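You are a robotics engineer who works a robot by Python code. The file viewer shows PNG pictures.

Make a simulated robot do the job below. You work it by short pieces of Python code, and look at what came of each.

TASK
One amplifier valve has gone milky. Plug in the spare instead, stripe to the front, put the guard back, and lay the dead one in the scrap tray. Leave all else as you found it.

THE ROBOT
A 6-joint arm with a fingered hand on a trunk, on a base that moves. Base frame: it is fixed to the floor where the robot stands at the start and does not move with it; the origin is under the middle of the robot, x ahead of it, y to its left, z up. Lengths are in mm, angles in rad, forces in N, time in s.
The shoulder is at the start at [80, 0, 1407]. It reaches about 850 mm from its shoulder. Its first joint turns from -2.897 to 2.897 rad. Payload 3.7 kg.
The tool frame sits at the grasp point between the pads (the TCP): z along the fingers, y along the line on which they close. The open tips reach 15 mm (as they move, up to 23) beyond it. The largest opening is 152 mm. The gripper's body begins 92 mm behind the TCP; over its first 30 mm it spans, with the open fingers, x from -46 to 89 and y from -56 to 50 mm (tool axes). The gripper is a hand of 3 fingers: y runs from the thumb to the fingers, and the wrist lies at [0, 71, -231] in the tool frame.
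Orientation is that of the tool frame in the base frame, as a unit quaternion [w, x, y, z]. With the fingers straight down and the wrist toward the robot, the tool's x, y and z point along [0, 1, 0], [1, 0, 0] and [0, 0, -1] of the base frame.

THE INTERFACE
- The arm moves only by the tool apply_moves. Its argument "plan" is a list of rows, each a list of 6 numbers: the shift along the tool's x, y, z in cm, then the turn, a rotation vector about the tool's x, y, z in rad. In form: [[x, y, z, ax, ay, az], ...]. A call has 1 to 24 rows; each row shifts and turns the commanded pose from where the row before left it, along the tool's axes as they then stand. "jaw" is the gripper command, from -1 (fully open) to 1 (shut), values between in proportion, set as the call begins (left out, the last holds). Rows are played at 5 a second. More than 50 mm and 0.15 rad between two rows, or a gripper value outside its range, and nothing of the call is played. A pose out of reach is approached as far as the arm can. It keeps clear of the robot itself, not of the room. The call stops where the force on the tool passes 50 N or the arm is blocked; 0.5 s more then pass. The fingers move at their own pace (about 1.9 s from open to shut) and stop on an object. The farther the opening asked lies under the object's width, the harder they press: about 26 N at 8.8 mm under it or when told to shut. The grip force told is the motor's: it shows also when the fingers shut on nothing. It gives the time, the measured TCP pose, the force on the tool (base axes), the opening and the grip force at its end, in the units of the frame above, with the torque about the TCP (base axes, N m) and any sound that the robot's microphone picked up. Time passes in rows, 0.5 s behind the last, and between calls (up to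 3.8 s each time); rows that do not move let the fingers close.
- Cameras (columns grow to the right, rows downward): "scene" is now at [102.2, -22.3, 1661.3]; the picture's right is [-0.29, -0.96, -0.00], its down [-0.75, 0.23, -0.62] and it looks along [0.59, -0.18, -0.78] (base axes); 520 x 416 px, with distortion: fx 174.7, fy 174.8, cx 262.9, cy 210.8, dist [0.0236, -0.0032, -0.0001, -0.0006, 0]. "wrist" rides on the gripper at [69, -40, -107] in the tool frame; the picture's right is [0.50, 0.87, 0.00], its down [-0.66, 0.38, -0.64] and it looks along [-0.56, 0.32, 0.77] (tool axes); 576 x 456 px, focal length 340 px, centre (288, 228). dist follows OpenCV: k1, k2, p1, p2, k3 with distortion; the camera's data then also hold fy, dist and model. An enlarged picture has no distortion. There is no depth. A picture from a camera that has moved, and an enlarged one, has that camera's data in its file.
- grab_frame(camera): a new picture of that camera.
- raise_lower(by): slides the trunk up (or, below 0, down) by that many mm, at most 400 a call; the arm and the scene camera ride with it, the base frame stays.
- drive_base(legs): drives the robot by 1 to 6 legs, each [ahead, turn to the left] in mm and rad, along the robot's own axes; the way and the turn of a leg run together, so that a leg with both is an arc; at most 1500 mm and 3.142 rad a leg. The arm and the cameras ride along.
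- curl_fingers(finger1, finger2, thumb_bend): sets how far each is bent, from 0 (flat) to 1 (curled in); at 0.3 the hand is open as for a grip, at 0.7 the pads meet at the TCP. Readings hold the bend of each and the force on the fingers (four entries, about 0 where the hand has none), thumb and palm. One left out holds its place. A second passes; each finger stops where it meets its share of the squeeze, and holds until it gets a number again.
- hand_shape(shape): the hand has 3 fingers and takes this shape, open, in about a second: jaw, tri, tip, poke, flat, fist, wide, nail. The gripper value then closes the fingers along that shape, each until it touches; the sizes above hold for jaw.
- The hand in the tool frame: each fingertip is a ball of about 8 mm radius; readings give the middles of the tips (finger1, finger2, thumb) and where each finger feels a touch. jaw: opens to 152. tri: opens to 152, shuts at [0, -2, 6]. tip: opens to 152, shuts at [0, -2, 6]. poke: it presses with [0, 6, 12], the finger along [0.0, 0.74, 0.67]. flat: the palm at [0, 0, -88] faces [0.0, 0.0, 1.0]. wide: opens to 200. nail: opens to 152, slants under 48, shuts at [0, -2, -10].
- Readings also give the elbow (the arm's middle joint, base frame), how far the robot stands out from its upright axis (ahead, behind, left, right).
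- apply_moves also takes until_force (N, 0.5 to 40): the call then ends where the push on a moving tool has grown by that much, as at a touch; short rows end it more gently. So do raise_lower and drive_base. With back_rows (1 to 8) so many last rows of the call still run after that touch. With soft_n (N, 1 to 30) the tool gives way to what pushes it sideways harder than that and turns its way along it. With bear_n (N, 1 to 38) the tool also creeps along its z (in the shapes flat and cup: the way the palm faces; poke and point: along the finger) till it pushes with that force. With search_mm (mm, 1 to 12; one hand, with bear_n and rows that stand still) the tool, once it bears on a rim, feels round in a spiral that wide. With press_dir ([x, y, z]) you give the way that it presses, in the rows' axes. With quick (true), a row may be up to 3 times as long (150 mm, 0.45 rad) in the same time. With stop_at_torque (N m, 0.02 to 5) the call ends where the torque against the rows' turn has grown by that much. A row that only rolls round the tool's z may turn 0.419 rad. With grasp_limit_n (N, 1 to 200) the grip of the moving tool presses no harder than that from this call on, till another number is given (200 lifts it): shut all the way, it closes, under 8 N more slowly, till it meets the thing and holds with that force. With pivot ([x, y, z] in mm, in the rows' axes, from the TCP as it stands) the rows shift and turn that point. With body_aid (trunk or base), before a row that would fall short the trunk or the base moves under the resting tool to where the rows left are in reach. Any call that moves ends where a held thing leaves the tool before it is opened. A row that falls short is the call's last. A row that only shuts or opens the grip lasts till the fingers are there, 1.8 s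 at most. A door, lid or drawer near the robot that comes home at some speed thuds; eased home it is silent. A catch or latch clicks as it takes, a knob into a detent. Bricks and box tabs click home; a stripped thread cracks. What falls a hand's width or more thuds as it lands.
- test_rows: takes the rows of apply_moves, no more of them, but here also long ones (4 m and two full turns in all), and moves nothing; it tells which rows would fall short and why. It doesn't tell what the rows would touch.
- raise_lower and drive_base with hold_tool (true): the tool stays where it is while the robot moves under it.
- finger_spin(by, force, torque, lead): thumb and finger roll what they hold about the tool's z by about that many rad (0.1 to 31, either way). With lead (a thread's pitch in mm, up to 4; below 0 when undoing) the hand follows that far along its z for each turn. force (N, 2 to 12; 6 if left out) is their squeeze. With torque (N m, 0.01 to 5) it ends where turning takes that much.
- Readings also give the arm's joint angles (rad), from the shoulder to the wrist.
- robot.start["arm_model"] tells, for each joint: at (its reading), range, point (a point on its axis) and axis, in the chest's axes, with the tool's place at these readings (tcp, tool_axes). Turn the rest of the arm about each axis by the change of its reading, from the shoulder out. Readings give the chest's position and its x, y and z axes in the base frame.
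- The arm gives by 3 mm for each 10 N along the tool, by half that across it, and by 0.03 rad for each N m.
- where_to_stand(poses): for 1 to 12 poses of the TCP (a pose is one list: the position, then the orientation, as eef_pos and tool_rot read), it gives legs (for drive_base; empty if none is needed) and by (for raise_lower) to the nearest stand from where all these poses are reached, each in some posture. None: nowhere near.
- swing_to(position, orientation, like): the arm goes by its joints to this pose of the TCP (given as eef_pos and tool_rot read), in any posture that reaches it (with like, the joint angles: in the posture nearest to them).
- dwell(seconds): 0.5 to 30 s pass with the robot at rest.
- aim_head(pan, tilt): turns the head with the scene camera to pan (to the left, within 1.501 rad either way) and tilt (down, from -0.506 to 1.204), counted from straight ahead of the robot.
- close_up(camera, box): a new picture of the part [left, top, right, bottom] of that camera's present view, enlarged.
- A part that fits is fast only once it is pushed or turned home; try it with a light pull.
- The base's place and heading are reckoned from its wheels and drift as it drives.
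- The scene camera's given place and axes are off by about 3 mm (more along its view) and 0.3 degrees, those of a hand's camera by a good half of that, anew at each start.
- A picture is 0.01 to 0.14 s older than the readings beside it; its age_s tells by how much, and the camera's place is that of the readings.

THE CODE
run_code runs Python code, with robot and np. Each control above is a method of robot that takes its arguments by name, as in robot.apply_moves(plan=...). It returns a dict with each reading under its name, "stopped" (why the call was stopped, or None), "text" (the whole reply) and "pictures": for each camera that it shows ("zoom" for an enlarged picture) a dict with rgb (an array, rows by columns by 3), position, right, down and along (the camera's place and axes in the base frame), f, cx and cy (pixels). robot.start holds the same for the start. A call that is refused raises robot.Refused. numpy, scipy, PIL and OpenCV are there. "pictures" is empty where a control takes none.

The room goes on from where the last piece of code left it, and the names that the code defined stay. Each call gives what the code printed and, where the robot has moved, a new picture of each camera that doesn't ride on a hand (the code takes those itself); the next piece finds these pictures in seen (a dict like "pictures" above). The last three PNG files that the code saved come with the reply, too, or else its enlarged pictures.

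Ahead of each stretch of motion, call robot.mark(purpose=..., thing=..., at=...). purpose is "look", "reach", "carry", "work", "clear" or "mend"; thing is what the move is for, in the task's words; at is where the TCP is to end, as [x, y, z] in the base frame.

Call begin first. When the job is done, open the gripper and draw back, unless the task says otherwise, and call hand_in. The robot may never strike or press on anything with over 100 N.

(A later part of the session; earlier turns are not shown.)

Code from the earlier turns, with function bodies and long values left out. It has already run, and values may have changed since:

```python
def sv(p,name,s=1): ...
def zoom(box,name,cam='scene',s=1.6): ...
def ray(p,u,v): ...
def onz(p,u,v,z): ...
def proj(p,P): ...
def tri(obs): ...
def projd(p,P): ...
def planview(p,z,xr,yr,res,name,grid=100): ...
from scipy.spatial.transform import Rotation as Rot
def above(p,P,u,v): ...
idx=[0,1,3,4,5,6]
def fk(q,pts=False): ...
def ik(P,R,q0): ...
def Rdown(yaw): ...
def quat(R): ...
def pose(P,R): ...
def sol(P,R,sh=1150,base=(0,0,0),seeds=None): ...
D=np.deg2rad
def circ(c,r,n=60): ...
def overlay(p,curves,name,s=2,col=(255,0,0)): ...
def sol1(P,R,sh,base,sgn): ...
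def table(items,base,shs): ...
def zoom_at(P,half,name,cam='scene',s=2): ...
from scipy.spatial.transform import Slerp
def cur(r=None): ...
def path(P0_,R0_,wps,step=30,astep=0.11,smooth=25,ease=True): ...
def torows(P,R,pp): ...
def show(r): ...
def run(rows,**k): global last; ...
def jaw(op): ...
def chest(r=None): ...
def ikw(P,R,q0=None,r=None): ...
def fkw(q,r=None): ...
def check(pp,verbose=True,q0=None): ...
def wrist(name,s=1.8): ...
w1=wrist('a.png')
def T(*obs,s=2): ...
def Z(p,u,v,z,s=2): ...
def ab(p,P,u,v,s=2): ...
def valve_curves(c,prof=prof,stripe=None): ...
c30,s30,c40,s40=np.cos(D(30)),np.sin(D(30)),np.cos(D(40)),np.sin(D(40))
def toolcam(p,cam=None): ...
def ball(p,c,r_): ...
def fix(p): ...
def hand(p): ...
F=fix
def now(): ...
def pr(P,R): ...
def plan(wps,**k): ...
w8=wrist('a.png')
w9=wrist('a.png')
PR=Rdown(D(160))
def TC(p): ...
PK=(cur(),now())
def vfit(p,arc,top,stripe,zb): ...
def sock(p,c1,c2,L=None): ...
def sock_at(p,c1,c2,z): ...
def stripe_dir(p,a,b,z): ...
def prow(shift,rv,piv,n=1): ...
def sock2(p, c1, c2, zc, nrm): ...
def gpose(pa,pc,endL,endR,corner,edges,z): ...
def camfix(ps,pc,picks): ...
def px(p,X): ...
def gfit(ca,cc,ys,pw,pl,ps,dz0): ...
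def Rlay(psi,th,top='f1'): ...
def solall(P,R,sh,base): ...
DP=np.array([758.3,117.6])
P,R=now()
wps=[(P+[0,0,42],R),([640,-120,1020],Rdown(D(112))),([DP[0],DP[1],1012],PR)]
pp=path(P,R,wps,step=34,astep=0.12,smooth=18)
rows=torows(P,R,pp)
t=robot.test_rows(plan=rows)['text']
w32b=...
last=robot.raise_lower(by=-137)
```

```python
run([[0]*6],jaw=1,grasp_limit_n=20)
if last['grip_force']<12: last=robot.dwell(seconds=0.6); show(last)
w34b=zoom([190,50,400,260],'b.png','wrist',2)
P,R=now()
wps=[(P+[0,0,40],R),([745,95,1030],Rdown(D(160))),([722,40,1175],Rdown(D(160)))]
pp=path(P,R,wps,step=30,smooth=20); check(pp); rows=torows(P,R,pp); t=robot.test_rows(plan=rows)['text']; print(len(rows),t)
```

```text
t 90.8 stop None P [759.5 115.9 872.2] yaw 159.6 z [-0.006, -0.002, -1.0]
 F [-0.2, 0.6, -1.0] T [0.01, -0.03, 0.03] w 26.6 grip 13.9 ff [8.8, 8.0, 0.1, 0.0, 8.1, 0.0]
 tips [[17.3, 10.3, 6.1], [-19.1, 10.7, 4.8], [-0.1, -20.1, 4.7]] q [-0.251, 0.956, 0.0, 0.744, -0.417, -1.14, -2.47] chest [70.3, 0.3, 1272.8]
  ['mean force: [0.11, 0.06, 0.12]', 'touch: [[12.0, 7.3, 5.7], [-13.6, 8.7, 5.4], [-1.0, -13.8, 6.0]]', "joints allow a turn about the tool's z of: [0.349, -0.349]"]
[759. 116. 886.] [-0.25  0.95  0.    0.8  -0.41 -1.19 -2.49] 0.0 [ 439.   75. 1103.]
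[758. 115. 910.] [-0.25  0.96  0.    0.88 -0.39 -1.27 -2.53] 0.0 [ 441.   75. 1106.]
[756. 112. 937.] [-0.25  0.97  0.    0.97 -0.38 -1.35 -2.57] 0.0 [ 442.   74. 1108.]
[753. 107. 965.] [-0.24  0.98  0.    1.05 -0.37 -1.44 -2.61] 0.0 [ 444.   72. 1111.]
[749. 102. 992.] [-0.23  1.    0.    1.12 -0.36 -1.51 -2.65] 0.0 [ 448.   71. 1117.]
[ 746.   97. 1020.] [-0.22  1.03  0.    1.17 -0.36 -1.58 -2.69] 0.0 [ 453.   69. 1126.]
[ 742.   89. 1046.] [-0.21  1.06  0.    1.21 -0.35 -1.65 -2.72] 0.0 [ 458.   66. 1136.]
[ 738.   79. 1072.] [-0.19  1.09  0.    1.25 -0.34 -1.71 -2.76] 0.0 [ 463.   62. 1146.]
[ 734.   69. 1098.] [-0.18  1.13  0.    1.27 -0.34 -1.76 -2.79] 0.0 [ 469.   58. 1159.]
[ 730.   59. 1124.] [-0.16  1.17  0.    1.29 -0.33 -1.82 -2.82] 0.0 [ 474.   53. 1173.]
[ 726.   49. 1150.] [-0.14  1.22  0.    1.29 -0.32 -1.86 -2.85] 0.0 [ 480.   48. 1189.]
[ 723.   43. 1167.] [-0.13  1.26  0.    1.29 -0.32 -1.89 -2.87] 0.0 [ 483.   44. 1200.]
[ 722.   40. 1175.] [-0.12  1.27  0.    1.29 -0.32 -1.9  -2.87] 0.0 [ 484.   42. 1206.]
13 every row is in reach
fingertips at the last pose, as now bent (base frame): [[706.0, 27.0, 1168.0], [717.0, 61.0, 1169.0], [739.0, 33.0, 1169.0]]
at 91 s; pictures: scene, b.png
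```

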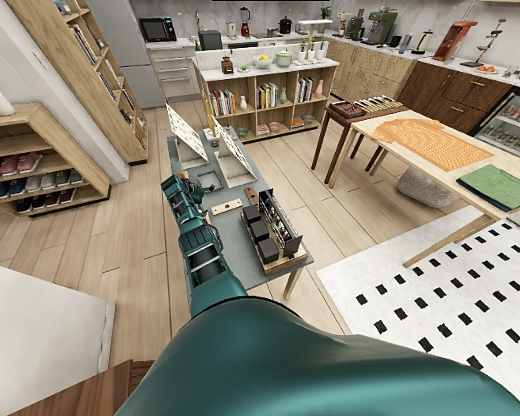

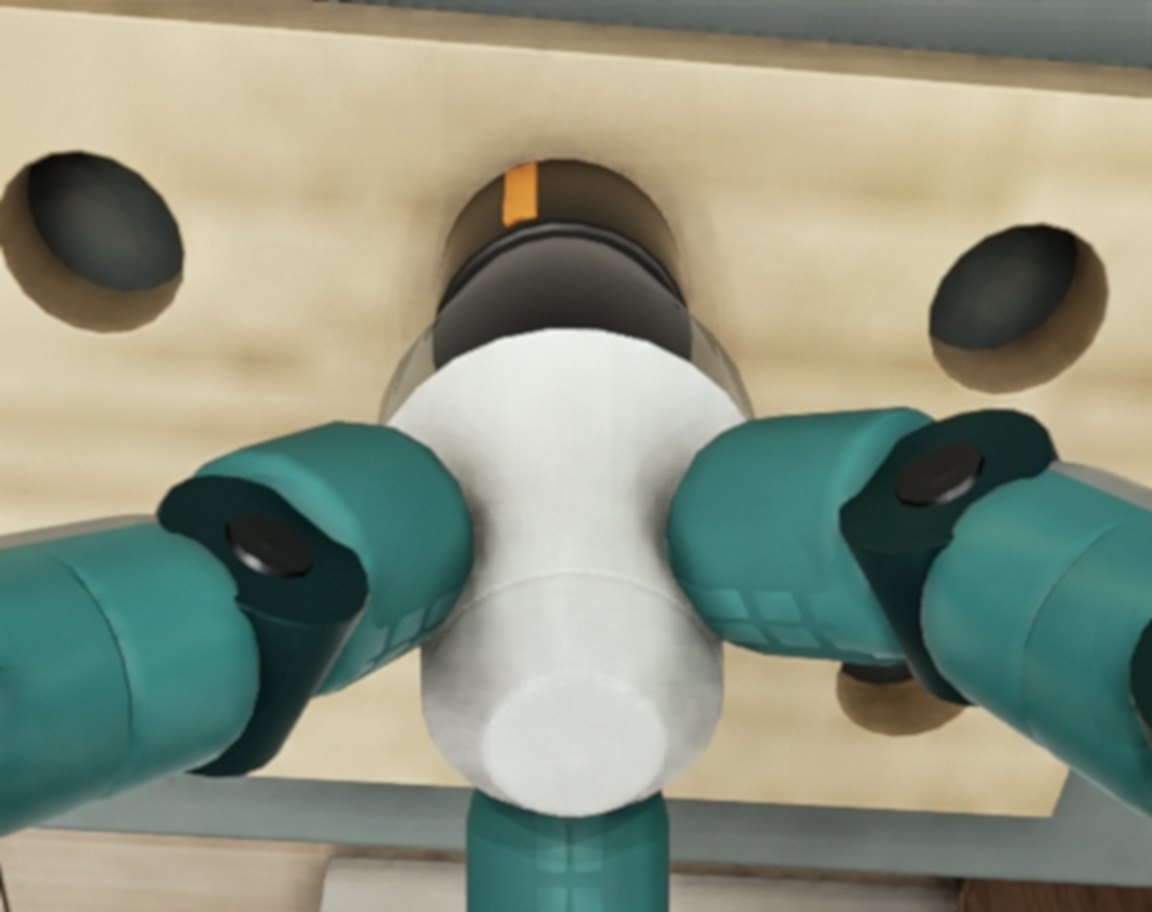

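```python
robot.mark(purpose='carry',thing='milky valve',at=[722,40,1175])
run(rows); print(last['stands out'])
w35b=zoom([190,50,400,260],'b.png','wrist',2)
robot.mark(purpose='look',thing='way to the scrap tray',at=[722,40,1175])
last=robot.aim_head(pan=-1.25,tilt=0.95)
s36=robot.grab_frame(camera='scene')['pictures']['scene']; sv(s36,'a.png',2)
planview(s36,0,(-1000,2000),(-2000,500),2.8,'c.png',grid=500)
```

```text
t 94.5 stop None P [ 720.2   41.3 1173.7] yaw 160.0 z [0.006, 0.002, -1.0]
 F [-0.3, -0.2, -0.5] T [0.01, -0.02, 0.0] w 25.7 grip 20.1 ff [16.4, 17.2, 0.1, 0.0, 16.3, 0.0]
 tips [[15.8, 9.2, 5.3], [-19.1, 10.7, 4.8], [-0.4, -18.4, 5.4]] q [-0.127, 1.267, 0.0, 1.299, -0.316, -1.902, -2.873] chest [70.2, 0.1, 1272.9]
  ['touch: [[11.0, 6.1, 6.0], [-14.5, 8.8, 5.4], [-1.6, -13.1, 5.7]]', "joints allow a turn about the tool's z of: [0.698, -0.175]"]
[717.0, 268.0, 304.0, 304.0]
at 96 s; pictures: scene, b.png, a.png, c.png
```

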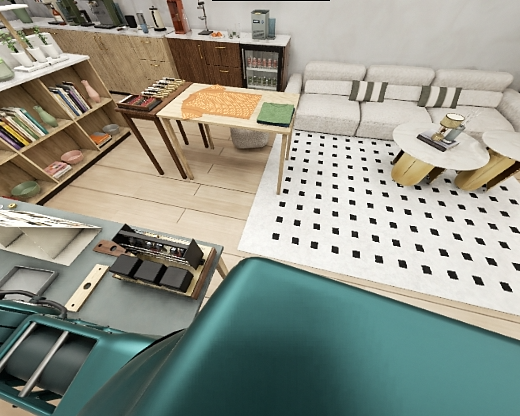

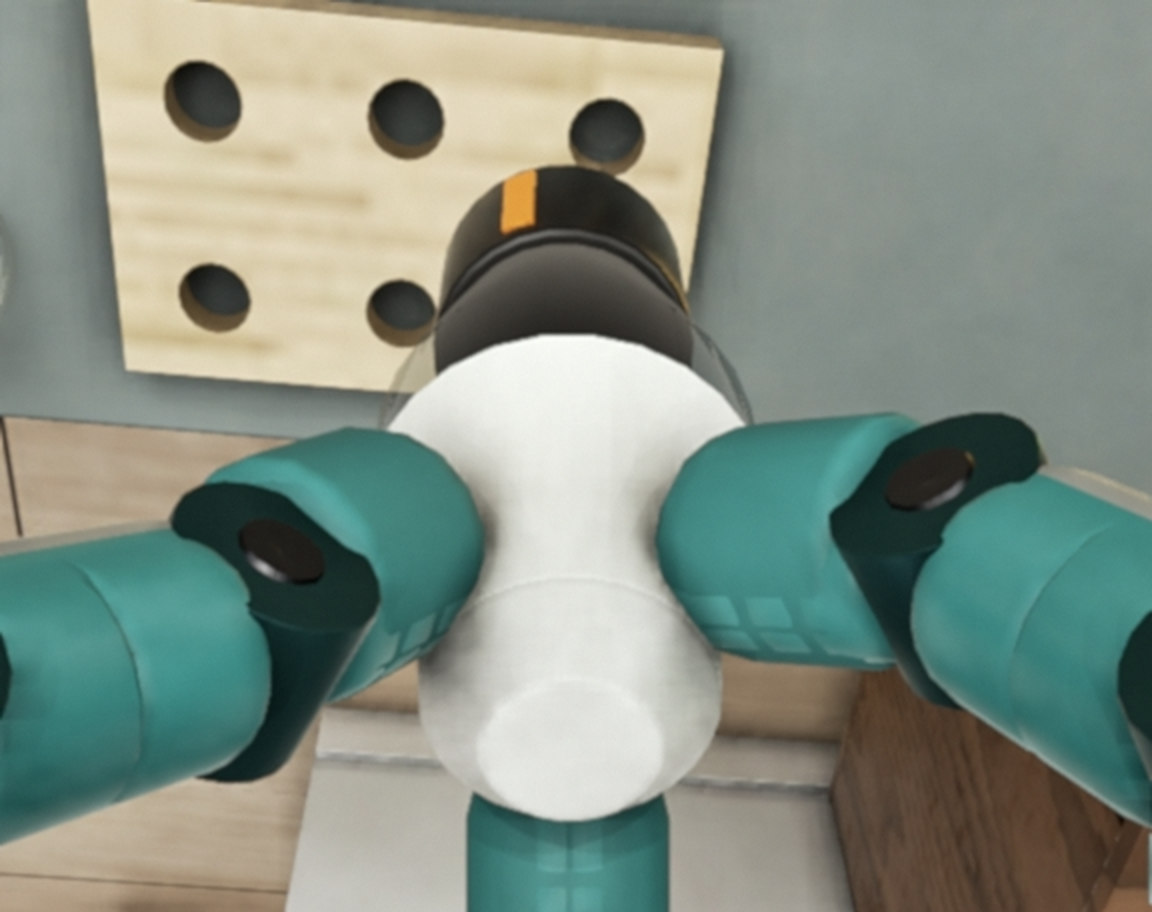

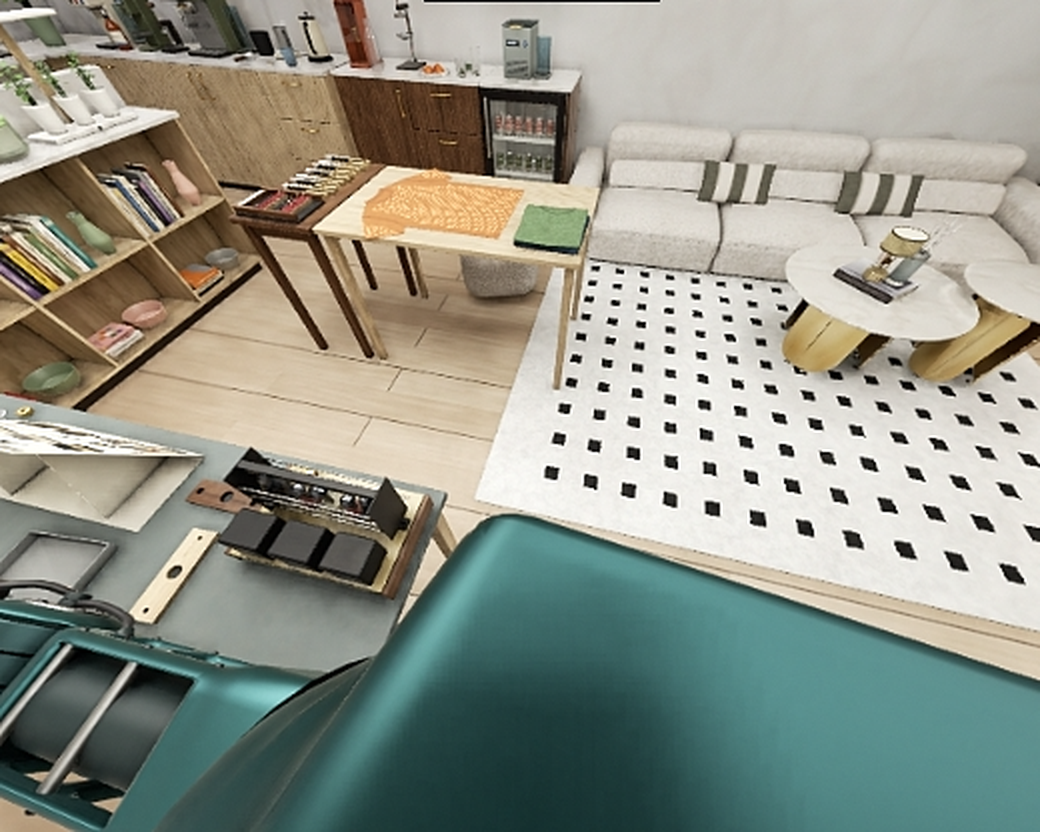

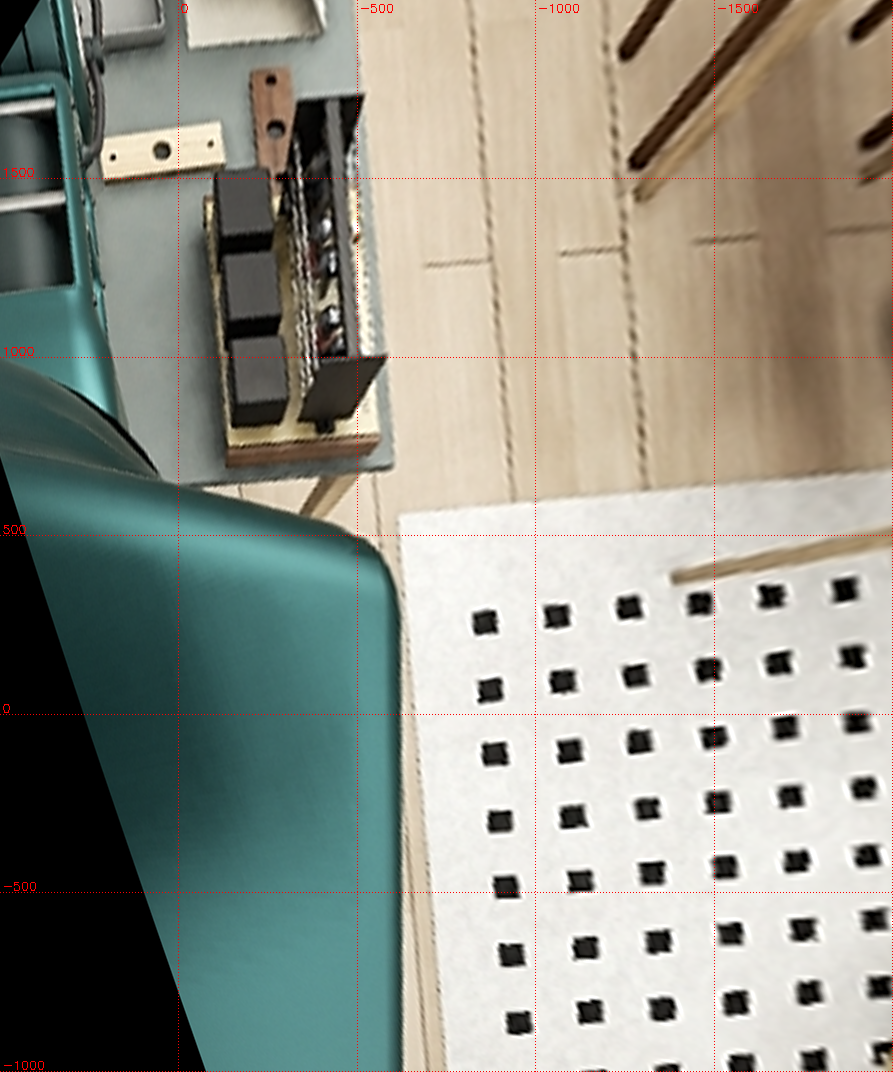

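```python
def simlegs(s,legs):
    x,y,h=s
    for a,t in legs:
        if abs(t)<1e-6: x+=a*np.cos(h); y+=a*np.sin(h)
        else: x+=a/t*(np.sin(h+t)-np.sin(h)); y-=a/t*(np.cos(h+t)-np.cos(h))
        h+=t; print(round(x),round(y),round(np.degrees(h),1))
    return x,y,h
legs=[[-90,-0.35],[60,-1.2],[330,0],[656,1.64],[280,0]]
simlegs((70,0,0),legs)
robot.mark(purpose='carry',thing='milky valve',at=[1040,48,822])
last=robot.aim_head(pan=0.0,tilt=0.9)
last=robot.drive_base(legs=legs); show(last); print(last['robot x, y, heading'],last['chest axes'])
s37=robot.grab_frame(camera='scene')['pictures']['scene']; sv(s37,'a.png',2); w37=wrist('b.png')
```

```text
-18 16 -20.1
15 -30 -88.8
22 -360 -88.8
457 -750 5.2
736 -725 5.2
t 110.4 stop None P [1404.  -581.3 1175.9] yaw 166.0 z [0.008, 0.003, -1.0]
 F [-0.3, 0.0, -1.2] T [0.01, 0.0, 0.04] w 26.1 grip 20.1 ff [15.3, 19.0, 0.1, 0.0, 16.9, 0.0]
 tips [[14.9, 8.6, 5.2], [-18.4, 10.7, 4.9], [-0.4, -18.4, 5.4]] q [-0.134, 1.234, 0.0, 1.459, -0.339, -2.002, -2.906] chest [785.7, -689.2, 1276.6]
  ['touch: [[11.4, 5.9, 6.2], [-13.3, 9.9, 5.3], [-1.0, -14.6, 5.6]]', 'cut short: leg 4']
[760.4, -694.0, 0.107] [[0.9939, 0.1082, -0.0212], [-0.1082, 0.9941, 0.0004], [0.0212, 0.0019, 0.9998]]
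at 110 s; pictures: scene, a.png, b.png
```

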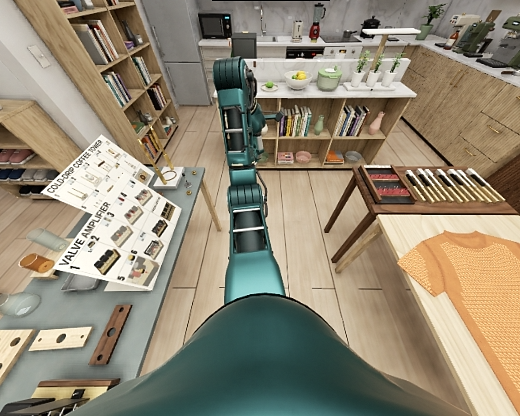

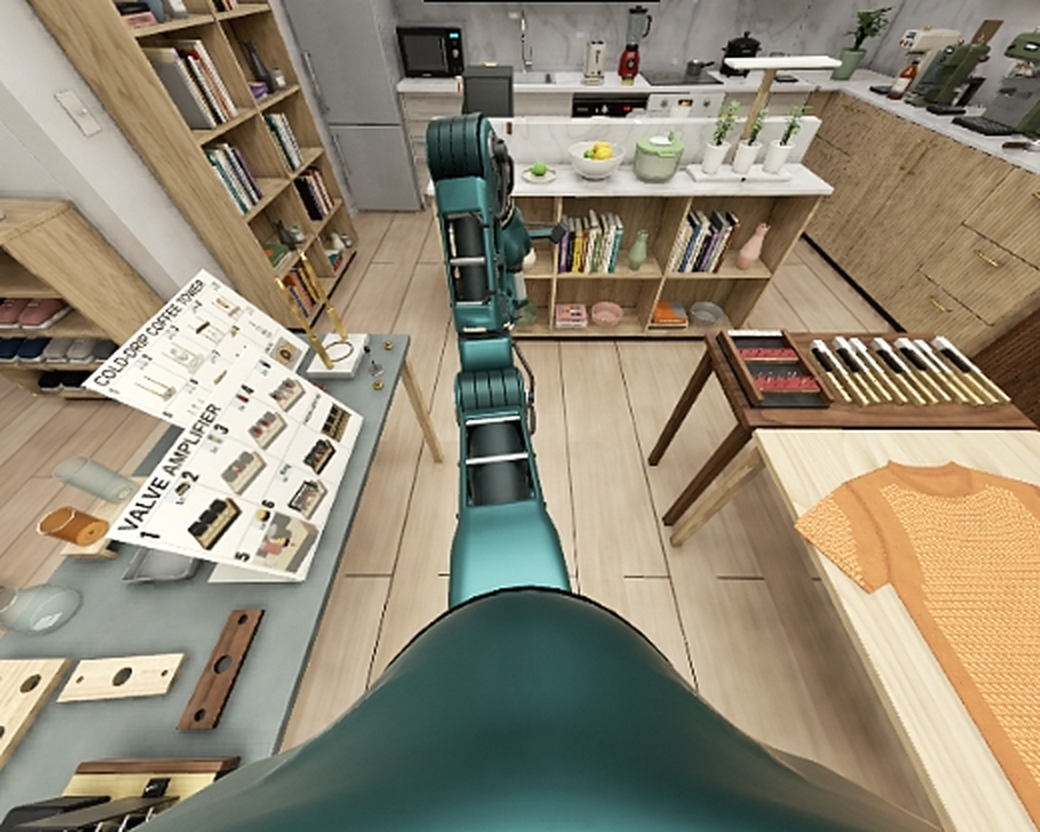

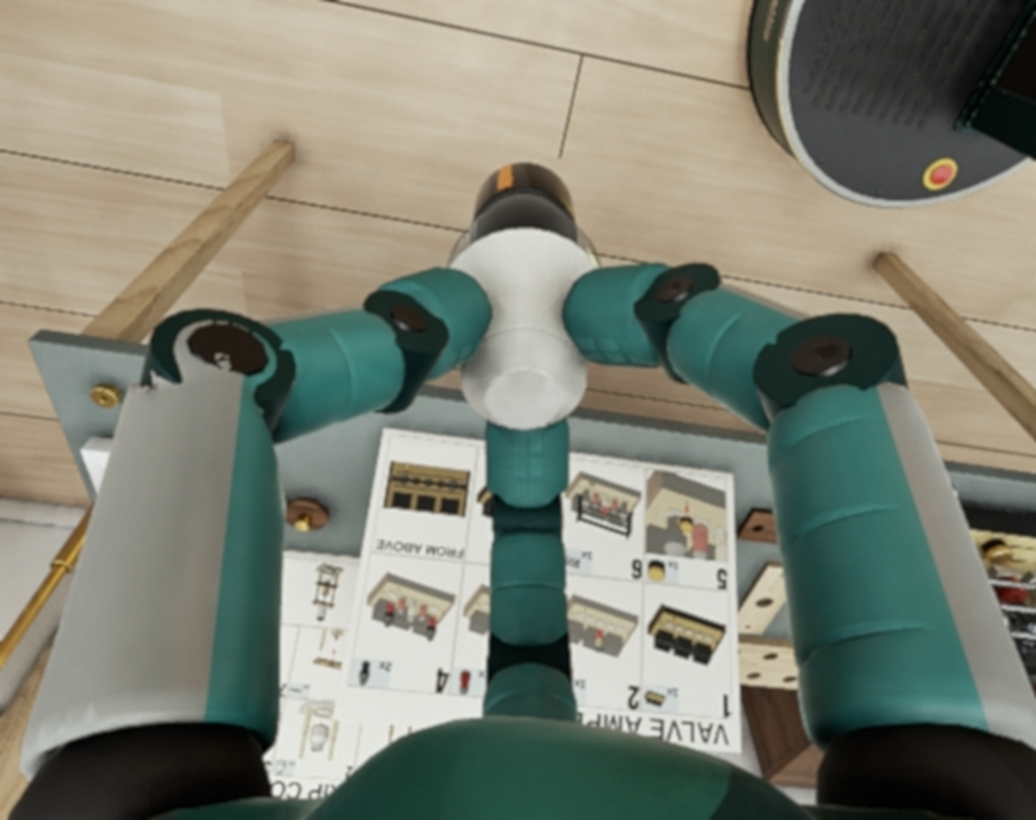

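```python
print(last['text'])
y38=zoom([0,200,190,400],'a.png','scene',2)
y38b=zoom([50,262,110,305],'b.png','scene',2)
w38=zoom([400,0,576,170],'c.png','wrist',2)
```

```text
time: 110.4
eef_pos: [1404.0, -581.3, 1175.9]
tool_rot: [0.004, -0.616, 0.788, -0.001]
contact_force: [-0.3, 0.0, -1.2]
torque: [0.01, 0.0, 0.04]
width: 26.1
grip_force: 20.1
shape: jaw
bend: [0.66, 0.64, 0.64]
finger forces: [15.3, 19.0, 0.1, 0.0, 16.9, 0.0]
fingertips: [[14.9, 8.6, 5.2], [-18.4, 10.7, 4.9], [-0.4, -18.4, 5.4]]
touch: [[11.4, 5.9, 6.2], [-13.3, 9.9, 5.3], [-1.0, -14.6, 5.6]]
joint angles: [-0.134, 1.234, 0.0, 1.459, -0.339, -2.002, -2.906]
elbow: [1161.8, -598.9, 1192.6]
trunk travel left (down, up): [-633.0, 207.0]
robot x, y, heading: [760.4, -694.0, 0.107]
stands out: [717.0, 267.0, 304.0, 304.0]
chest position: [785.7, -689.2, 1276.6]
chest axes: [[0.9939, 0.1082, -0.0212], [-0.1082, 0.9941, 0.0004], [0.0212, 0.0019, 0.9998]]
head pan, tilt: [0.0, 0.901]
cut short: leg 4
at 110 s; pictures: a.png, b.png, c.png
```

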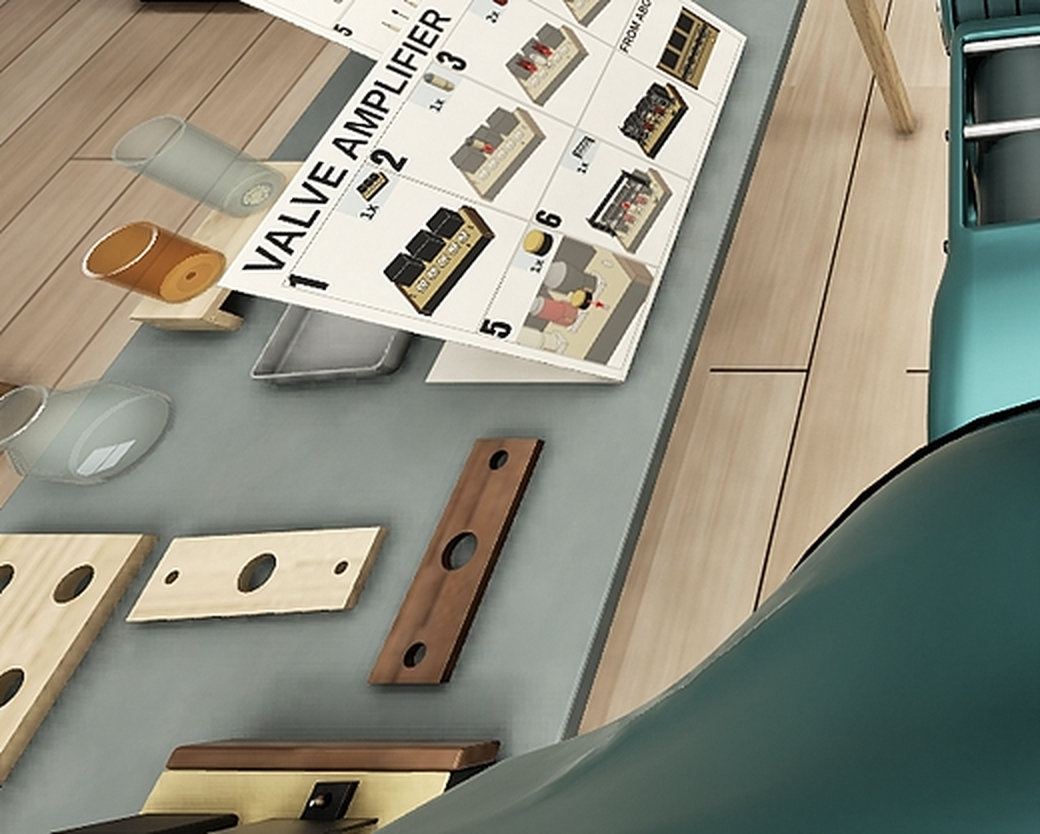

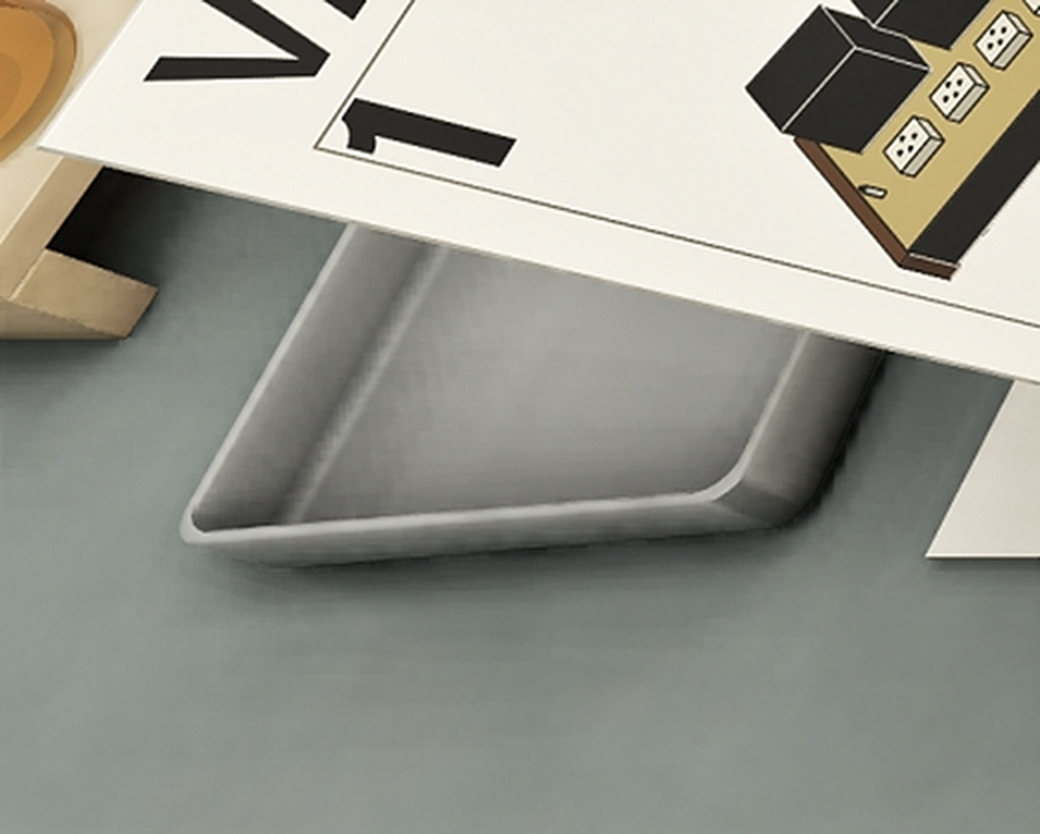

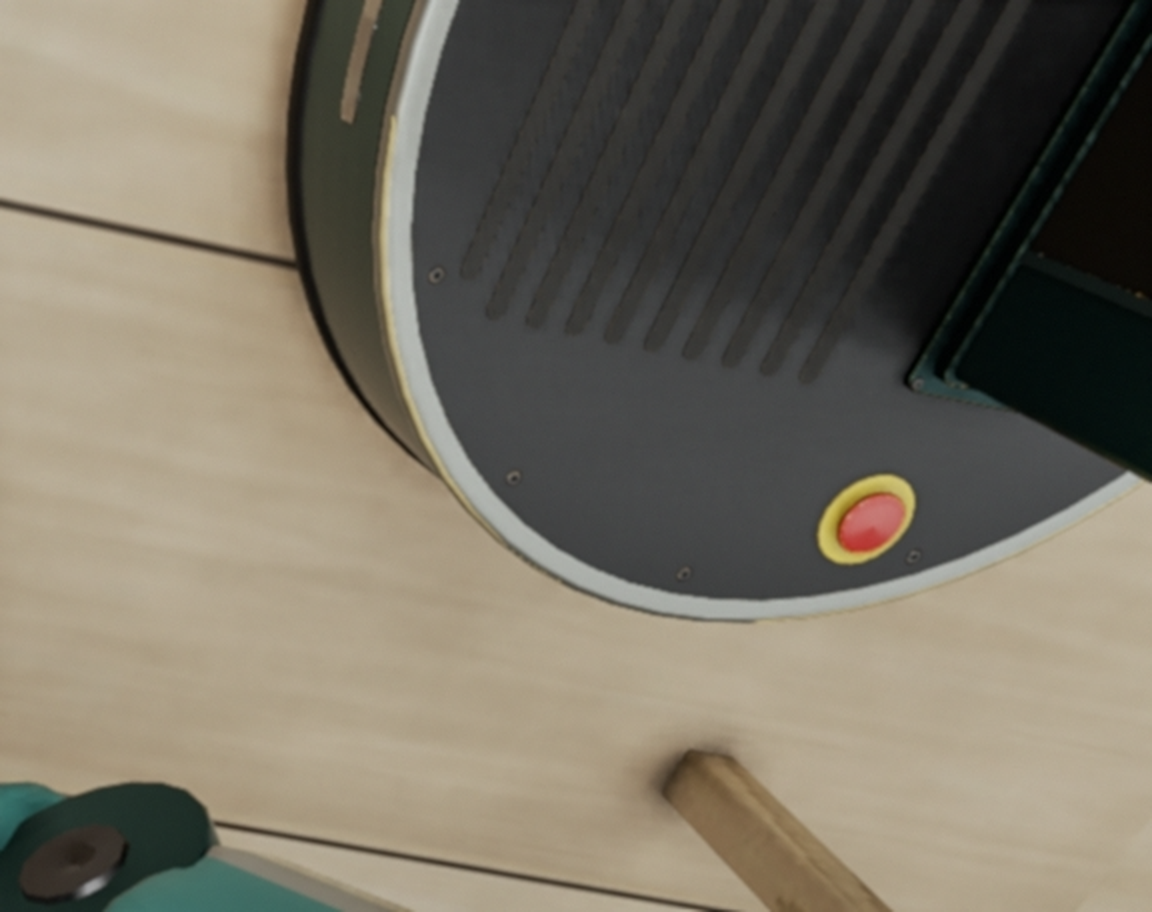

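```python
old=np.array([[848.56,73.82],[871.71,-92.65],[794.3,66.61],[987.39,-49.6],[1015.88,-240.83],[971.41,98.44]])
new=np.array([Z(y38,167,537,772),Z(y38,387,527,772),Z(y38,126,621,772),Z(y38,426,382,761),Z(y38,625,382,761),Z(y38b,178,545,783.5)])[:,:2]
print(new,new-old)
print('card top',tri([(y38,218/2,287/2),(F(w37),741/1.8,752/1.8)]))
print('card bottom',tri([(y38,625/2,380/2),(F(w37),734/1.8,475/1.8)]))
print('pin',Z(y38,317,800,832))
```

```text
[[ 863.43  109.16]
 [ 890.31  -71.59]
 [ 808.3    93.73]
 [1003.92  -20.64]
 [1024.64 -210.92]
 [ 984.91  125.17]] [[14.87 35.34]
 [18.6  21.06]
 [14.   27.12]
 [16.53 28.96]
 [ 8.76 29.91]
 [13.5  26.73]]
card top (array([1010.81,  -56.03, 1018.17]), [array([-1.5, -1. ]), array([ 0.4, -1.1])])
card bottom (array([1026.84, -207.55,  759.06]), [array([-0.9, -0.4]), array([ 0.4, -0.7])])
pin [ 743.56 -176.57  832.  ]
at 110 s; pictures: none, as the robot has not moved
```

```python
legs=[[172,1.43]]; simlegs((760.4,-694,0.107),legs)
last=robot.drive_base(legs=legs); show(last); print(last['robot x, y, heading'],last['chest axes'])
s39=robot.grab_frame(camera='scene')['pictures']['scene']; sv(s39,'a.png',2); w39=wrist('b.png')
y39=zoom([240,160,390,290],'c.png','scene',2)
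```

```text
868 -578 88.1
t 114.9 stop None P [ 886.1   74.5 1173.7] yaw 244.8 z [0.002, 0.008, -1.0]
 F [-0.8, -0.3, -0.1] T [0.0, 0.0, 0.0] w 25.8 grip 20.1 ff [14.4, 19.0, 0.0, 0.0, 18.7, 0.0]
 tips [[14.9, 8.6, 5.2], [-18.4, 10.7, 4.9], [-0.4, -18.4, 5.4]] q [-0.129, 1.265, 0.0, 1.302, -0.321, -1.902, -2.871] chest [868.6, -577.4, 1272.7]
  ['touch: [[10.0, 5.6, 6.4], [-13.7, 9.5, 5.3], [-0.5, -14.2, 5.1]]']
[865.0, -577.2, 1.484] [[0.0899, 0.9959, -0.0002], [-0.9959, 0.0899, 0.0], [0.0, 0.0002, 1.0]]
at 115 s; pictures: scene, a.png, b.png, c.png
```

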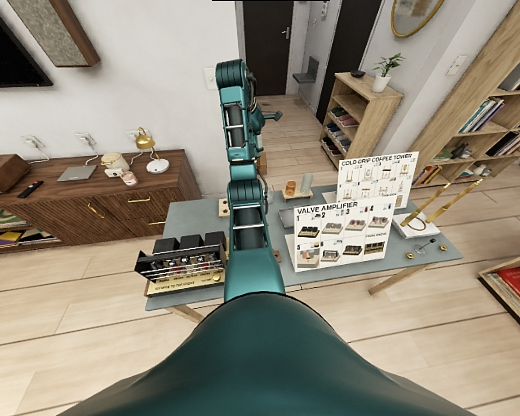

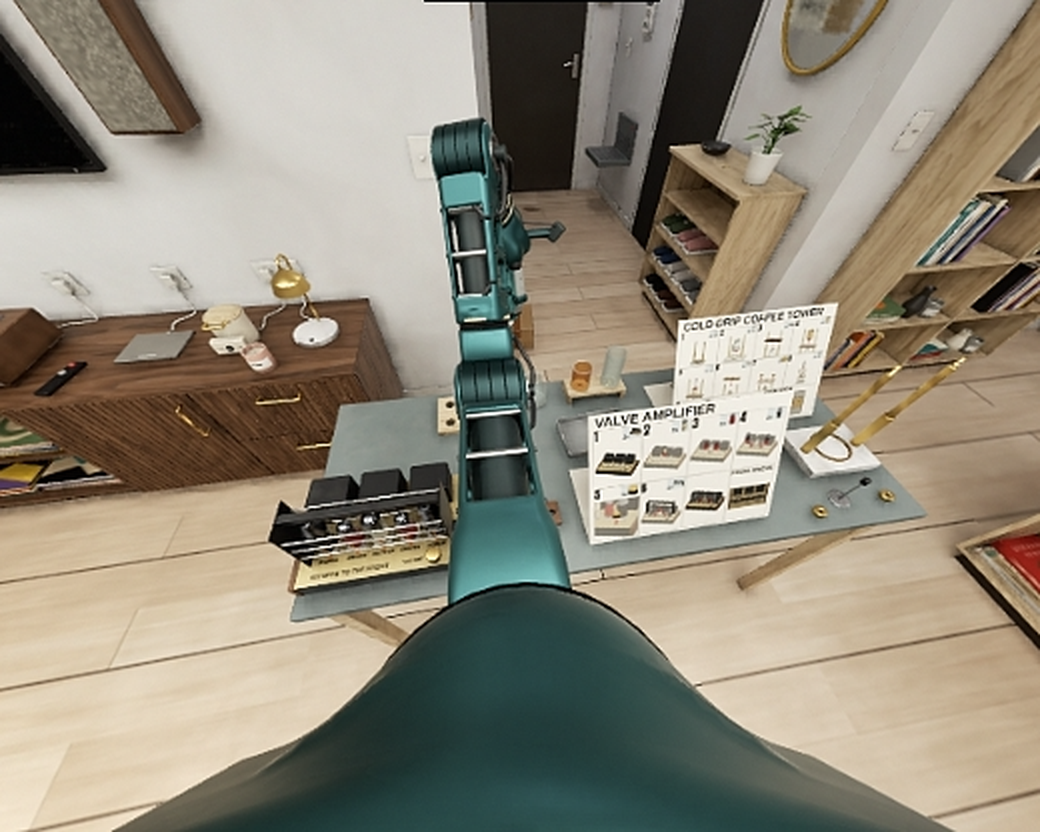

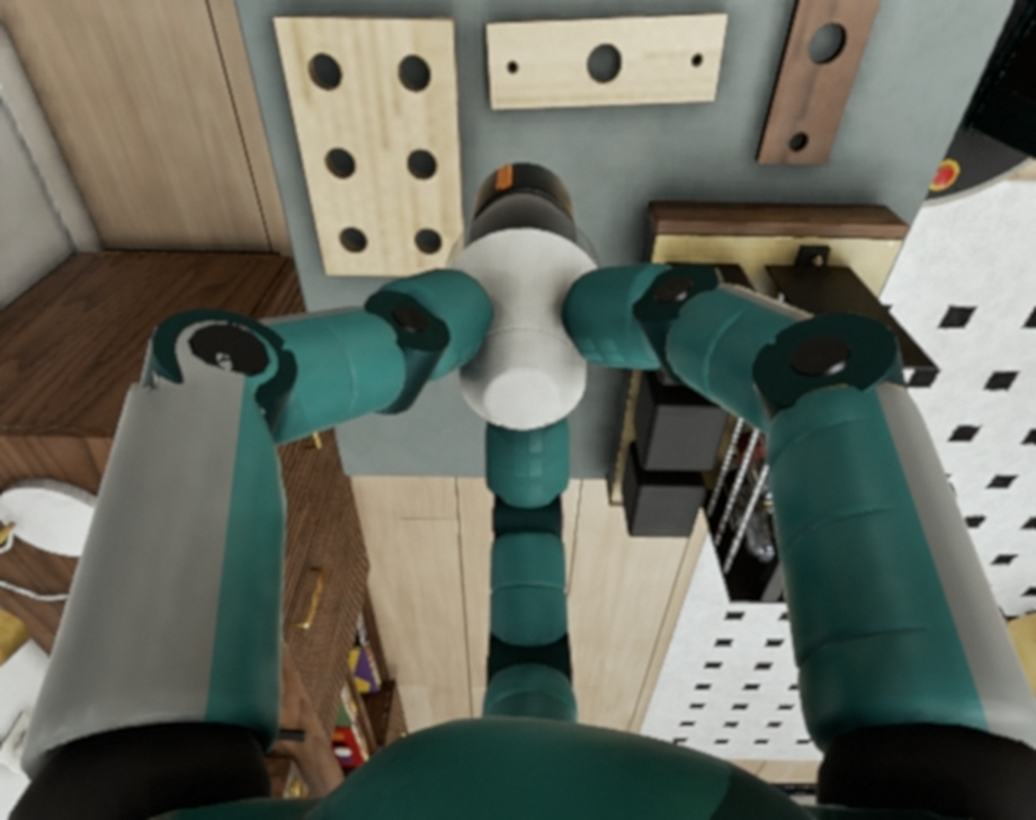

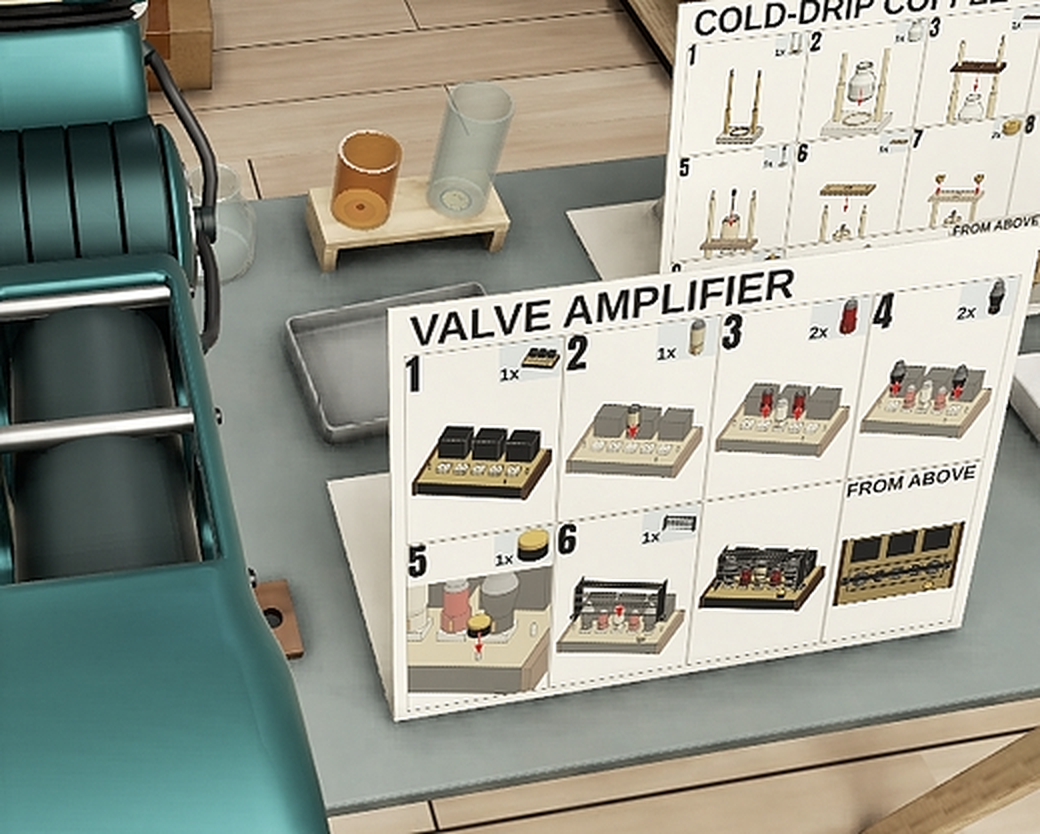

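```python
Wn=F(w39)
hn=np.array([Z(Wn,u,v,775.5,1.8) for u,v in [(428,241),(421,163),(414,73),(352,239),(324,71)]])
ho=np.array([[692.9,110.8],[758.7,116.8],[824.3,122.5],[687.1,176.8],[818.3,188.2]])
print(hn[:,:2]-ho)
pn=np.array([Z(Wn,u,v,772,1.8) for u,v in [(487,25),(727,14),(714,100),(492,109)]]); po=np.array([[848.56,73.82],[871.71,-92.65],[819.2,-100.71],[794.3,66.61]]); print(pn[:,:2]-po)
print('amp cheek',Z(Wn,650,207,816,1.8),Z(Wn,906,225,816,1.8))
t1=Z(y39,283,320,783.5); t2=Z(y39,329,433,783.5); t3=Z(y39,483,282,783.5); print('tray',t1,t2,t3,(t2+t3)/2)
print('card',Z(y39,328,481,761),Z(y39,396,721,761),Z(y39,388,309,1018))
print('stand',Z(y39,323,271,761),Z(y39,502,251,761))
tc_=TC(w35b)
print(Z(tc_,571,747,-7),Z(tc_,560,166,95))
```

```text
[[33.08 36.23]
 [33.83 35.09]
 [33.02 33.32]
 [34.93 36.69]
 [34.69 33.97]]
[[43.13 29.82]
 [40.83 28.34]
 [38.34 29.62]
 [42.5  30.43]]
amp cheek [788.01 -30.28 816.  ] [ 791.19 -234.13  816.  ]
tray [1011.16  114.03  783.5 ] [1030.93   -1.71  783.5 ] [1190.3   140.41  783.5 ] [1110.62   69.35  783.5 ]
card [1027.34  -31.48  761.  ] [1042.06 -221.19  761.  ] [1031.21  -68.54 1018.  ]
stand [1059.21  184.79  761.  ] [1226.52  194.14  761.  ]
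[-2.    1.14 -7.  ] [12.5  -7.61 95.  ]
at 115 s; pictures: none, as the robot has not moved
```

```python
def onx(p,u,v,x,s):
    o,d=ray(TC(p),(u+0.5)/s-0.5,(v+0.5)/s-0.5); return o+d*(x-o[0])/d[0]
for nm,p,a,b in [('open48',w8,(155,334),(347,289)),('grip',w9,(224,349),(405,314)),('open71',w1,(93,327),(290,266))]:
    print(nm,'PIP',onx(p,*a,11.5,1.8),'DIP',onx(p,*b,9.5,1.8))
print('knuckle rim',onx(w8,68,340,11.5,1.8),onx(w8,150,293,11.5,1.8),onx(w8,231,355,11.5,1.8),'distal',onx(w8,300,273,9.5,1.8))
def clear(P,R,q=None):
    out=[]
    for az in (30,150):
        e=np.array([np.cos(D(az)),np.sin(D(az)),0]); n=np.array([-e[1],e[0],0])
        for (r_,z_,rad) in FG:
            c=P+R@(e*r_+[0,0,z_]); nn=R@n
            low=c[2]-11*abs(nn[2])-rad*np.sqrt(1-nn[2]**2); out.append((c.round().tolist(),round(low,1)))
    return out
```

```text
open48 PIP [ 11.5  -58.98 -46.2 ] DIP [  9.5  -41.23 -16.  ]
grip PIP [ 11.5  -51.75 -44.03] DIP [  9.5  -30.84 -15.38]
open71 PIP [ 11.5  -64.39 -48.95] DIP [  9.5  -50.63 -16.99]
knuckle rim [ 11.5  -65.25 -52.24] [ 11.5  -62.45 -39.51] [ 11.5  -50.69 -44.58] distal [  9.5  -48.8  -17.63]
at 115 s; pictures: none, as the robot has not moved
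```

```python
def boxpts(x0,x1,y0,y1,z0,z1,st=10):
    g=np.mgrid[x0:x1+1:st,y0:y1+1:st,z0:z1+1:st].reshape(3,-1).T; return g
s_=np.linspace(0,1,30)[:,None]
edge=np.array([1043,-211,761])+s_*(np.array([1033,-60,1018])-np.array([1043,-211,761]))
OB={'card':np.vstack([edge+[k,0.07*k,0] for k in range(0,300,10)]+[np.array([1110,-24,761])+s_*np.array([5,-55,224])]),
 'amp':np.vstack([boxpts(700,790,-236,-28,766,816),boxpts(700,777,-120,-40,816,886),boxpts(700,758,-210,-135,818,958)]),
 'glass':np.vstack([boxpts(916,1006,180,270,761,851),boxpts(1056,1230,190,270,761,915)]),
 'plates':np.vstack([boxpts(835,912,-70,105,771,772),boxpts(820,1000,-180,-110,771,772)])}
from scipy.spatial import cKDTree
KD={k:cKDTree(v) for k,v in OB.items()}
def body(P,R,q,o,Rb):
    pts=[Rb@p+o for p in fk(q,True)[2]]; el,wr=pts[2],pts[4]
    B=[('elbow',el,62),('wrist',wr,58),('cam',P+R@[69,-40,-107],24),('palm',P+R@[0,0,-110],58),('flange',P+R@[0,30,-175],48),('pins',P+R@[0,0,100],18),('bulge',P+R@[0,0,40],23)]
    B+=[('fore',el+(wr-el)*t,58) for t in (0.33,0.66)]
    B+=[('knuckle',P+R@[59*np.cos(D(a)),59*np.sin(D(a)),-46],15) for a in (30,150,270)]
    return B
def audit(pp,dz=0,q0=None):
    o,Rb=chest(); o=o+[0,0,dz]; q=np.array(last['joint angles'] if q0 is None else q0)
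    for P,R in pp:
        q,e=ik(Rb.T@(P-o),Rb.T@R,q); res=[]
        for k,kd in KD.items():
            res.append(min((round(kd.query(c)[0]-r_),n) for n,c,r_ in body(P,R,q,o,Rb)))
        print(P.round(),q[idx],round(e,1),dict(zip(KD,res)))
    return q
RL=Rlay(D(30),D(65),'th'); LP=np.array([1079,62,819.])
P,R=now(); P=P+[0,0,-90]
sl=Slerp([0,1],Rot.from_matrix([R,RL]))
wps=[([950,68,985],sl(0.55).as_matrix()),([1010,64,895],RL),(LP+[-8,0,38],RL),(LP+[0,0,18],RL)]
pp=path(P,R,wps,step=26,astep=0.1,smooth=20); print(len(pp)); audit(pp+[(LP,RL)],-90);
```

```text
19
[ 889.   74. 1079.] [-0.14  1.23  1.36 -0.36 -1.89 -2.88] 0.0 {'card': (157, 'elbow'), 'amp': (119, 'elbow'), 'glass': (148, 'pins'), 'plates': (190, 'pins')}
[ 896.   73. 1067.] [-0.15  1.17  1.45 -0.43 -1.86 -2.88] 0.0 {'card': (149, 'knuckle'), 'amp': (99, 'elbow'), 'glass': (135, 'pins'), 'plates': (179, 'pins')}
[ 905.   73. 1054.] [-0.17  1.09  1.54 -0.51 -1.81 -2.89] 0.0 {'card': (136, 'knuckle'), 'amp': (78, 'elbow'), 'glass': (122, 'pins'), 'plates': (167, 'pins')}
[ 914.   72. 1040.] [-0.19  1.01  1.61 -0.59 -1.75 -2.88] 0.0 {'card': (123, 'knuckle'), 'amp': (59, 'elbow'), 'glass': (111, 'pins'), 'plates': (158, 'pins')}
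[ 923.   71. 1027.] [-0.2   0.94  1.67 -0.67 -1.67 -2.86] 0.0 {'card': (111, 'knuckle'), 'amp': (44, 'elbow'), 'glass': (100, 'pins'), 'plates': (151, 'pins')}
[ 932.   70. 1013.] [-0.22  0.86  1.71 -0.75 -1.59 -2.82] 0.0 {'card': (101, 'knuckle'), 'amp': (33, 'elbow'), 'glass': (91, 'pins'), 'plates': (146, 'pins')}
[ 940.   69. 1000.] [-0.23  0.79  1.74 -0.83 -1.5  -2.76] 0.0 {'card': (92, 'knuckle'), 'amp': (29, 'elbow'), 'glass': (82, 'pins'), 'plates': (142, 'elbow')}
[949.  68. 986.] [-0.25  0.72  1.75 -0.92 -1.41 -2.69] 0.0 {'card': (87, 'knuckle'), 'amp': (33, 'elbow'), 'glass': (74, 'pins'), 'plates': (129, 'elbow')}
[959.  67. 971.] [-0.25  0.65  1.74 -1.02 -1.32 -2.59] 0.0 {'card': (83, 'cam'), 'amp': (24, 'fore'), 'glass': (68, 'pins'), 'plates': (121, 'elbow')}
[969.  67. 957.] [-0.26  0.59  1.71 -1.14 -1.25 -2.47] 0.0 {'card': (67, 'cam'), 'amp': (19, 'fore'), 'glass': (64, 'pins'), 'plates': (118, 'elbow')}
[979.  66. 942.] [-0.26  0.54  1.66 -1.27 -1.18 -2.32] 0.0 {'card': (54, 'cam'), 'amp': (14, 'fore'), 'glass': (63, 'pins'), 'plates': (117, 'elbow')}
[989.  65. 927.] [-0.26  0.51  1.59 -1.42 -1.14 -2.15] 0.0 {'card': (46, 'cam'), 'amp': (7, 'fore'), 'glass': (62, 'pins'), 'plates': (111, 'fore')}
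[999.  65. 912.] [-0.26  0.48  1.5  -1.57 -1.13 -1.97] 0.0 {'card': (44, 'cam'), 'amp': (7, 'fore'), 'glass': (62, 'pins'), 'plates': (99, 'fore')}
[1010.   64.  897.] [-0.25  0.47  1.38 -1.73 -1.15 -1.77] 0.0 {'card': (46, 'cam'), 'amp': (1, 'wrist'), 'glass': (63, 'pins'), 'plates': (87, 'fore')}
[1028.   63.  884.] [-0.21  0.46  1.34 -1.76 -1.13 -1.7 ] 0.0 {'card': (38, 'cam'), 'amp': (2, 'wrist'), 'glass': (63, 'pins'), 'plates': (80, 'fore')}
[1049.   63.  871.] [-0.17  0.45  1.31 -1.77 -1.09 -1.65] 0.0 {'card': (33, 'cam'), 'amp': (16, 'wrist'), 'glass': (64, 'pins'), 'plates': (70, 'fore')}
[1067.   62.  856.] [-0.12  0.44  1.27 -1.8  -1.06 -1.58] 0.0 {'card': (36, 'cam'), 'amp': (33, 'wrist'), 'glass': (65, 'pins'), 'plates': (60, 'fore')}
[1076.   62.  844.] [-0.1   0.44  1.22 -1.82 -1.06 -1.53] 0.0 {'card': (42, 'cam'), 'amp': (41, 'wrist'), 'glass': (65, 'pins'), 'plates': (48, 'wrist')}
[1079.   62.  837.] [-0.1   0.44  1.2  -1.84 -1.06 -1.49] 0.0 {'card': (45, 'cam'), 'amp': (41, 'wrist'), 'glass': (65, 'pins'), 'plates': (41, 'wrist')}
[1079.   62.  819.] [-0.1   0.45  1.11 -1.87 -1.08 -1.41] 0.0 {'card': (45, 'knuckle'), 'amp': (32, 'wrist'), 'glass': (65, 'pins'), 'plates': (23, 'wrist')}
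at 115 s; pictures: none, as the robot has not moved
```

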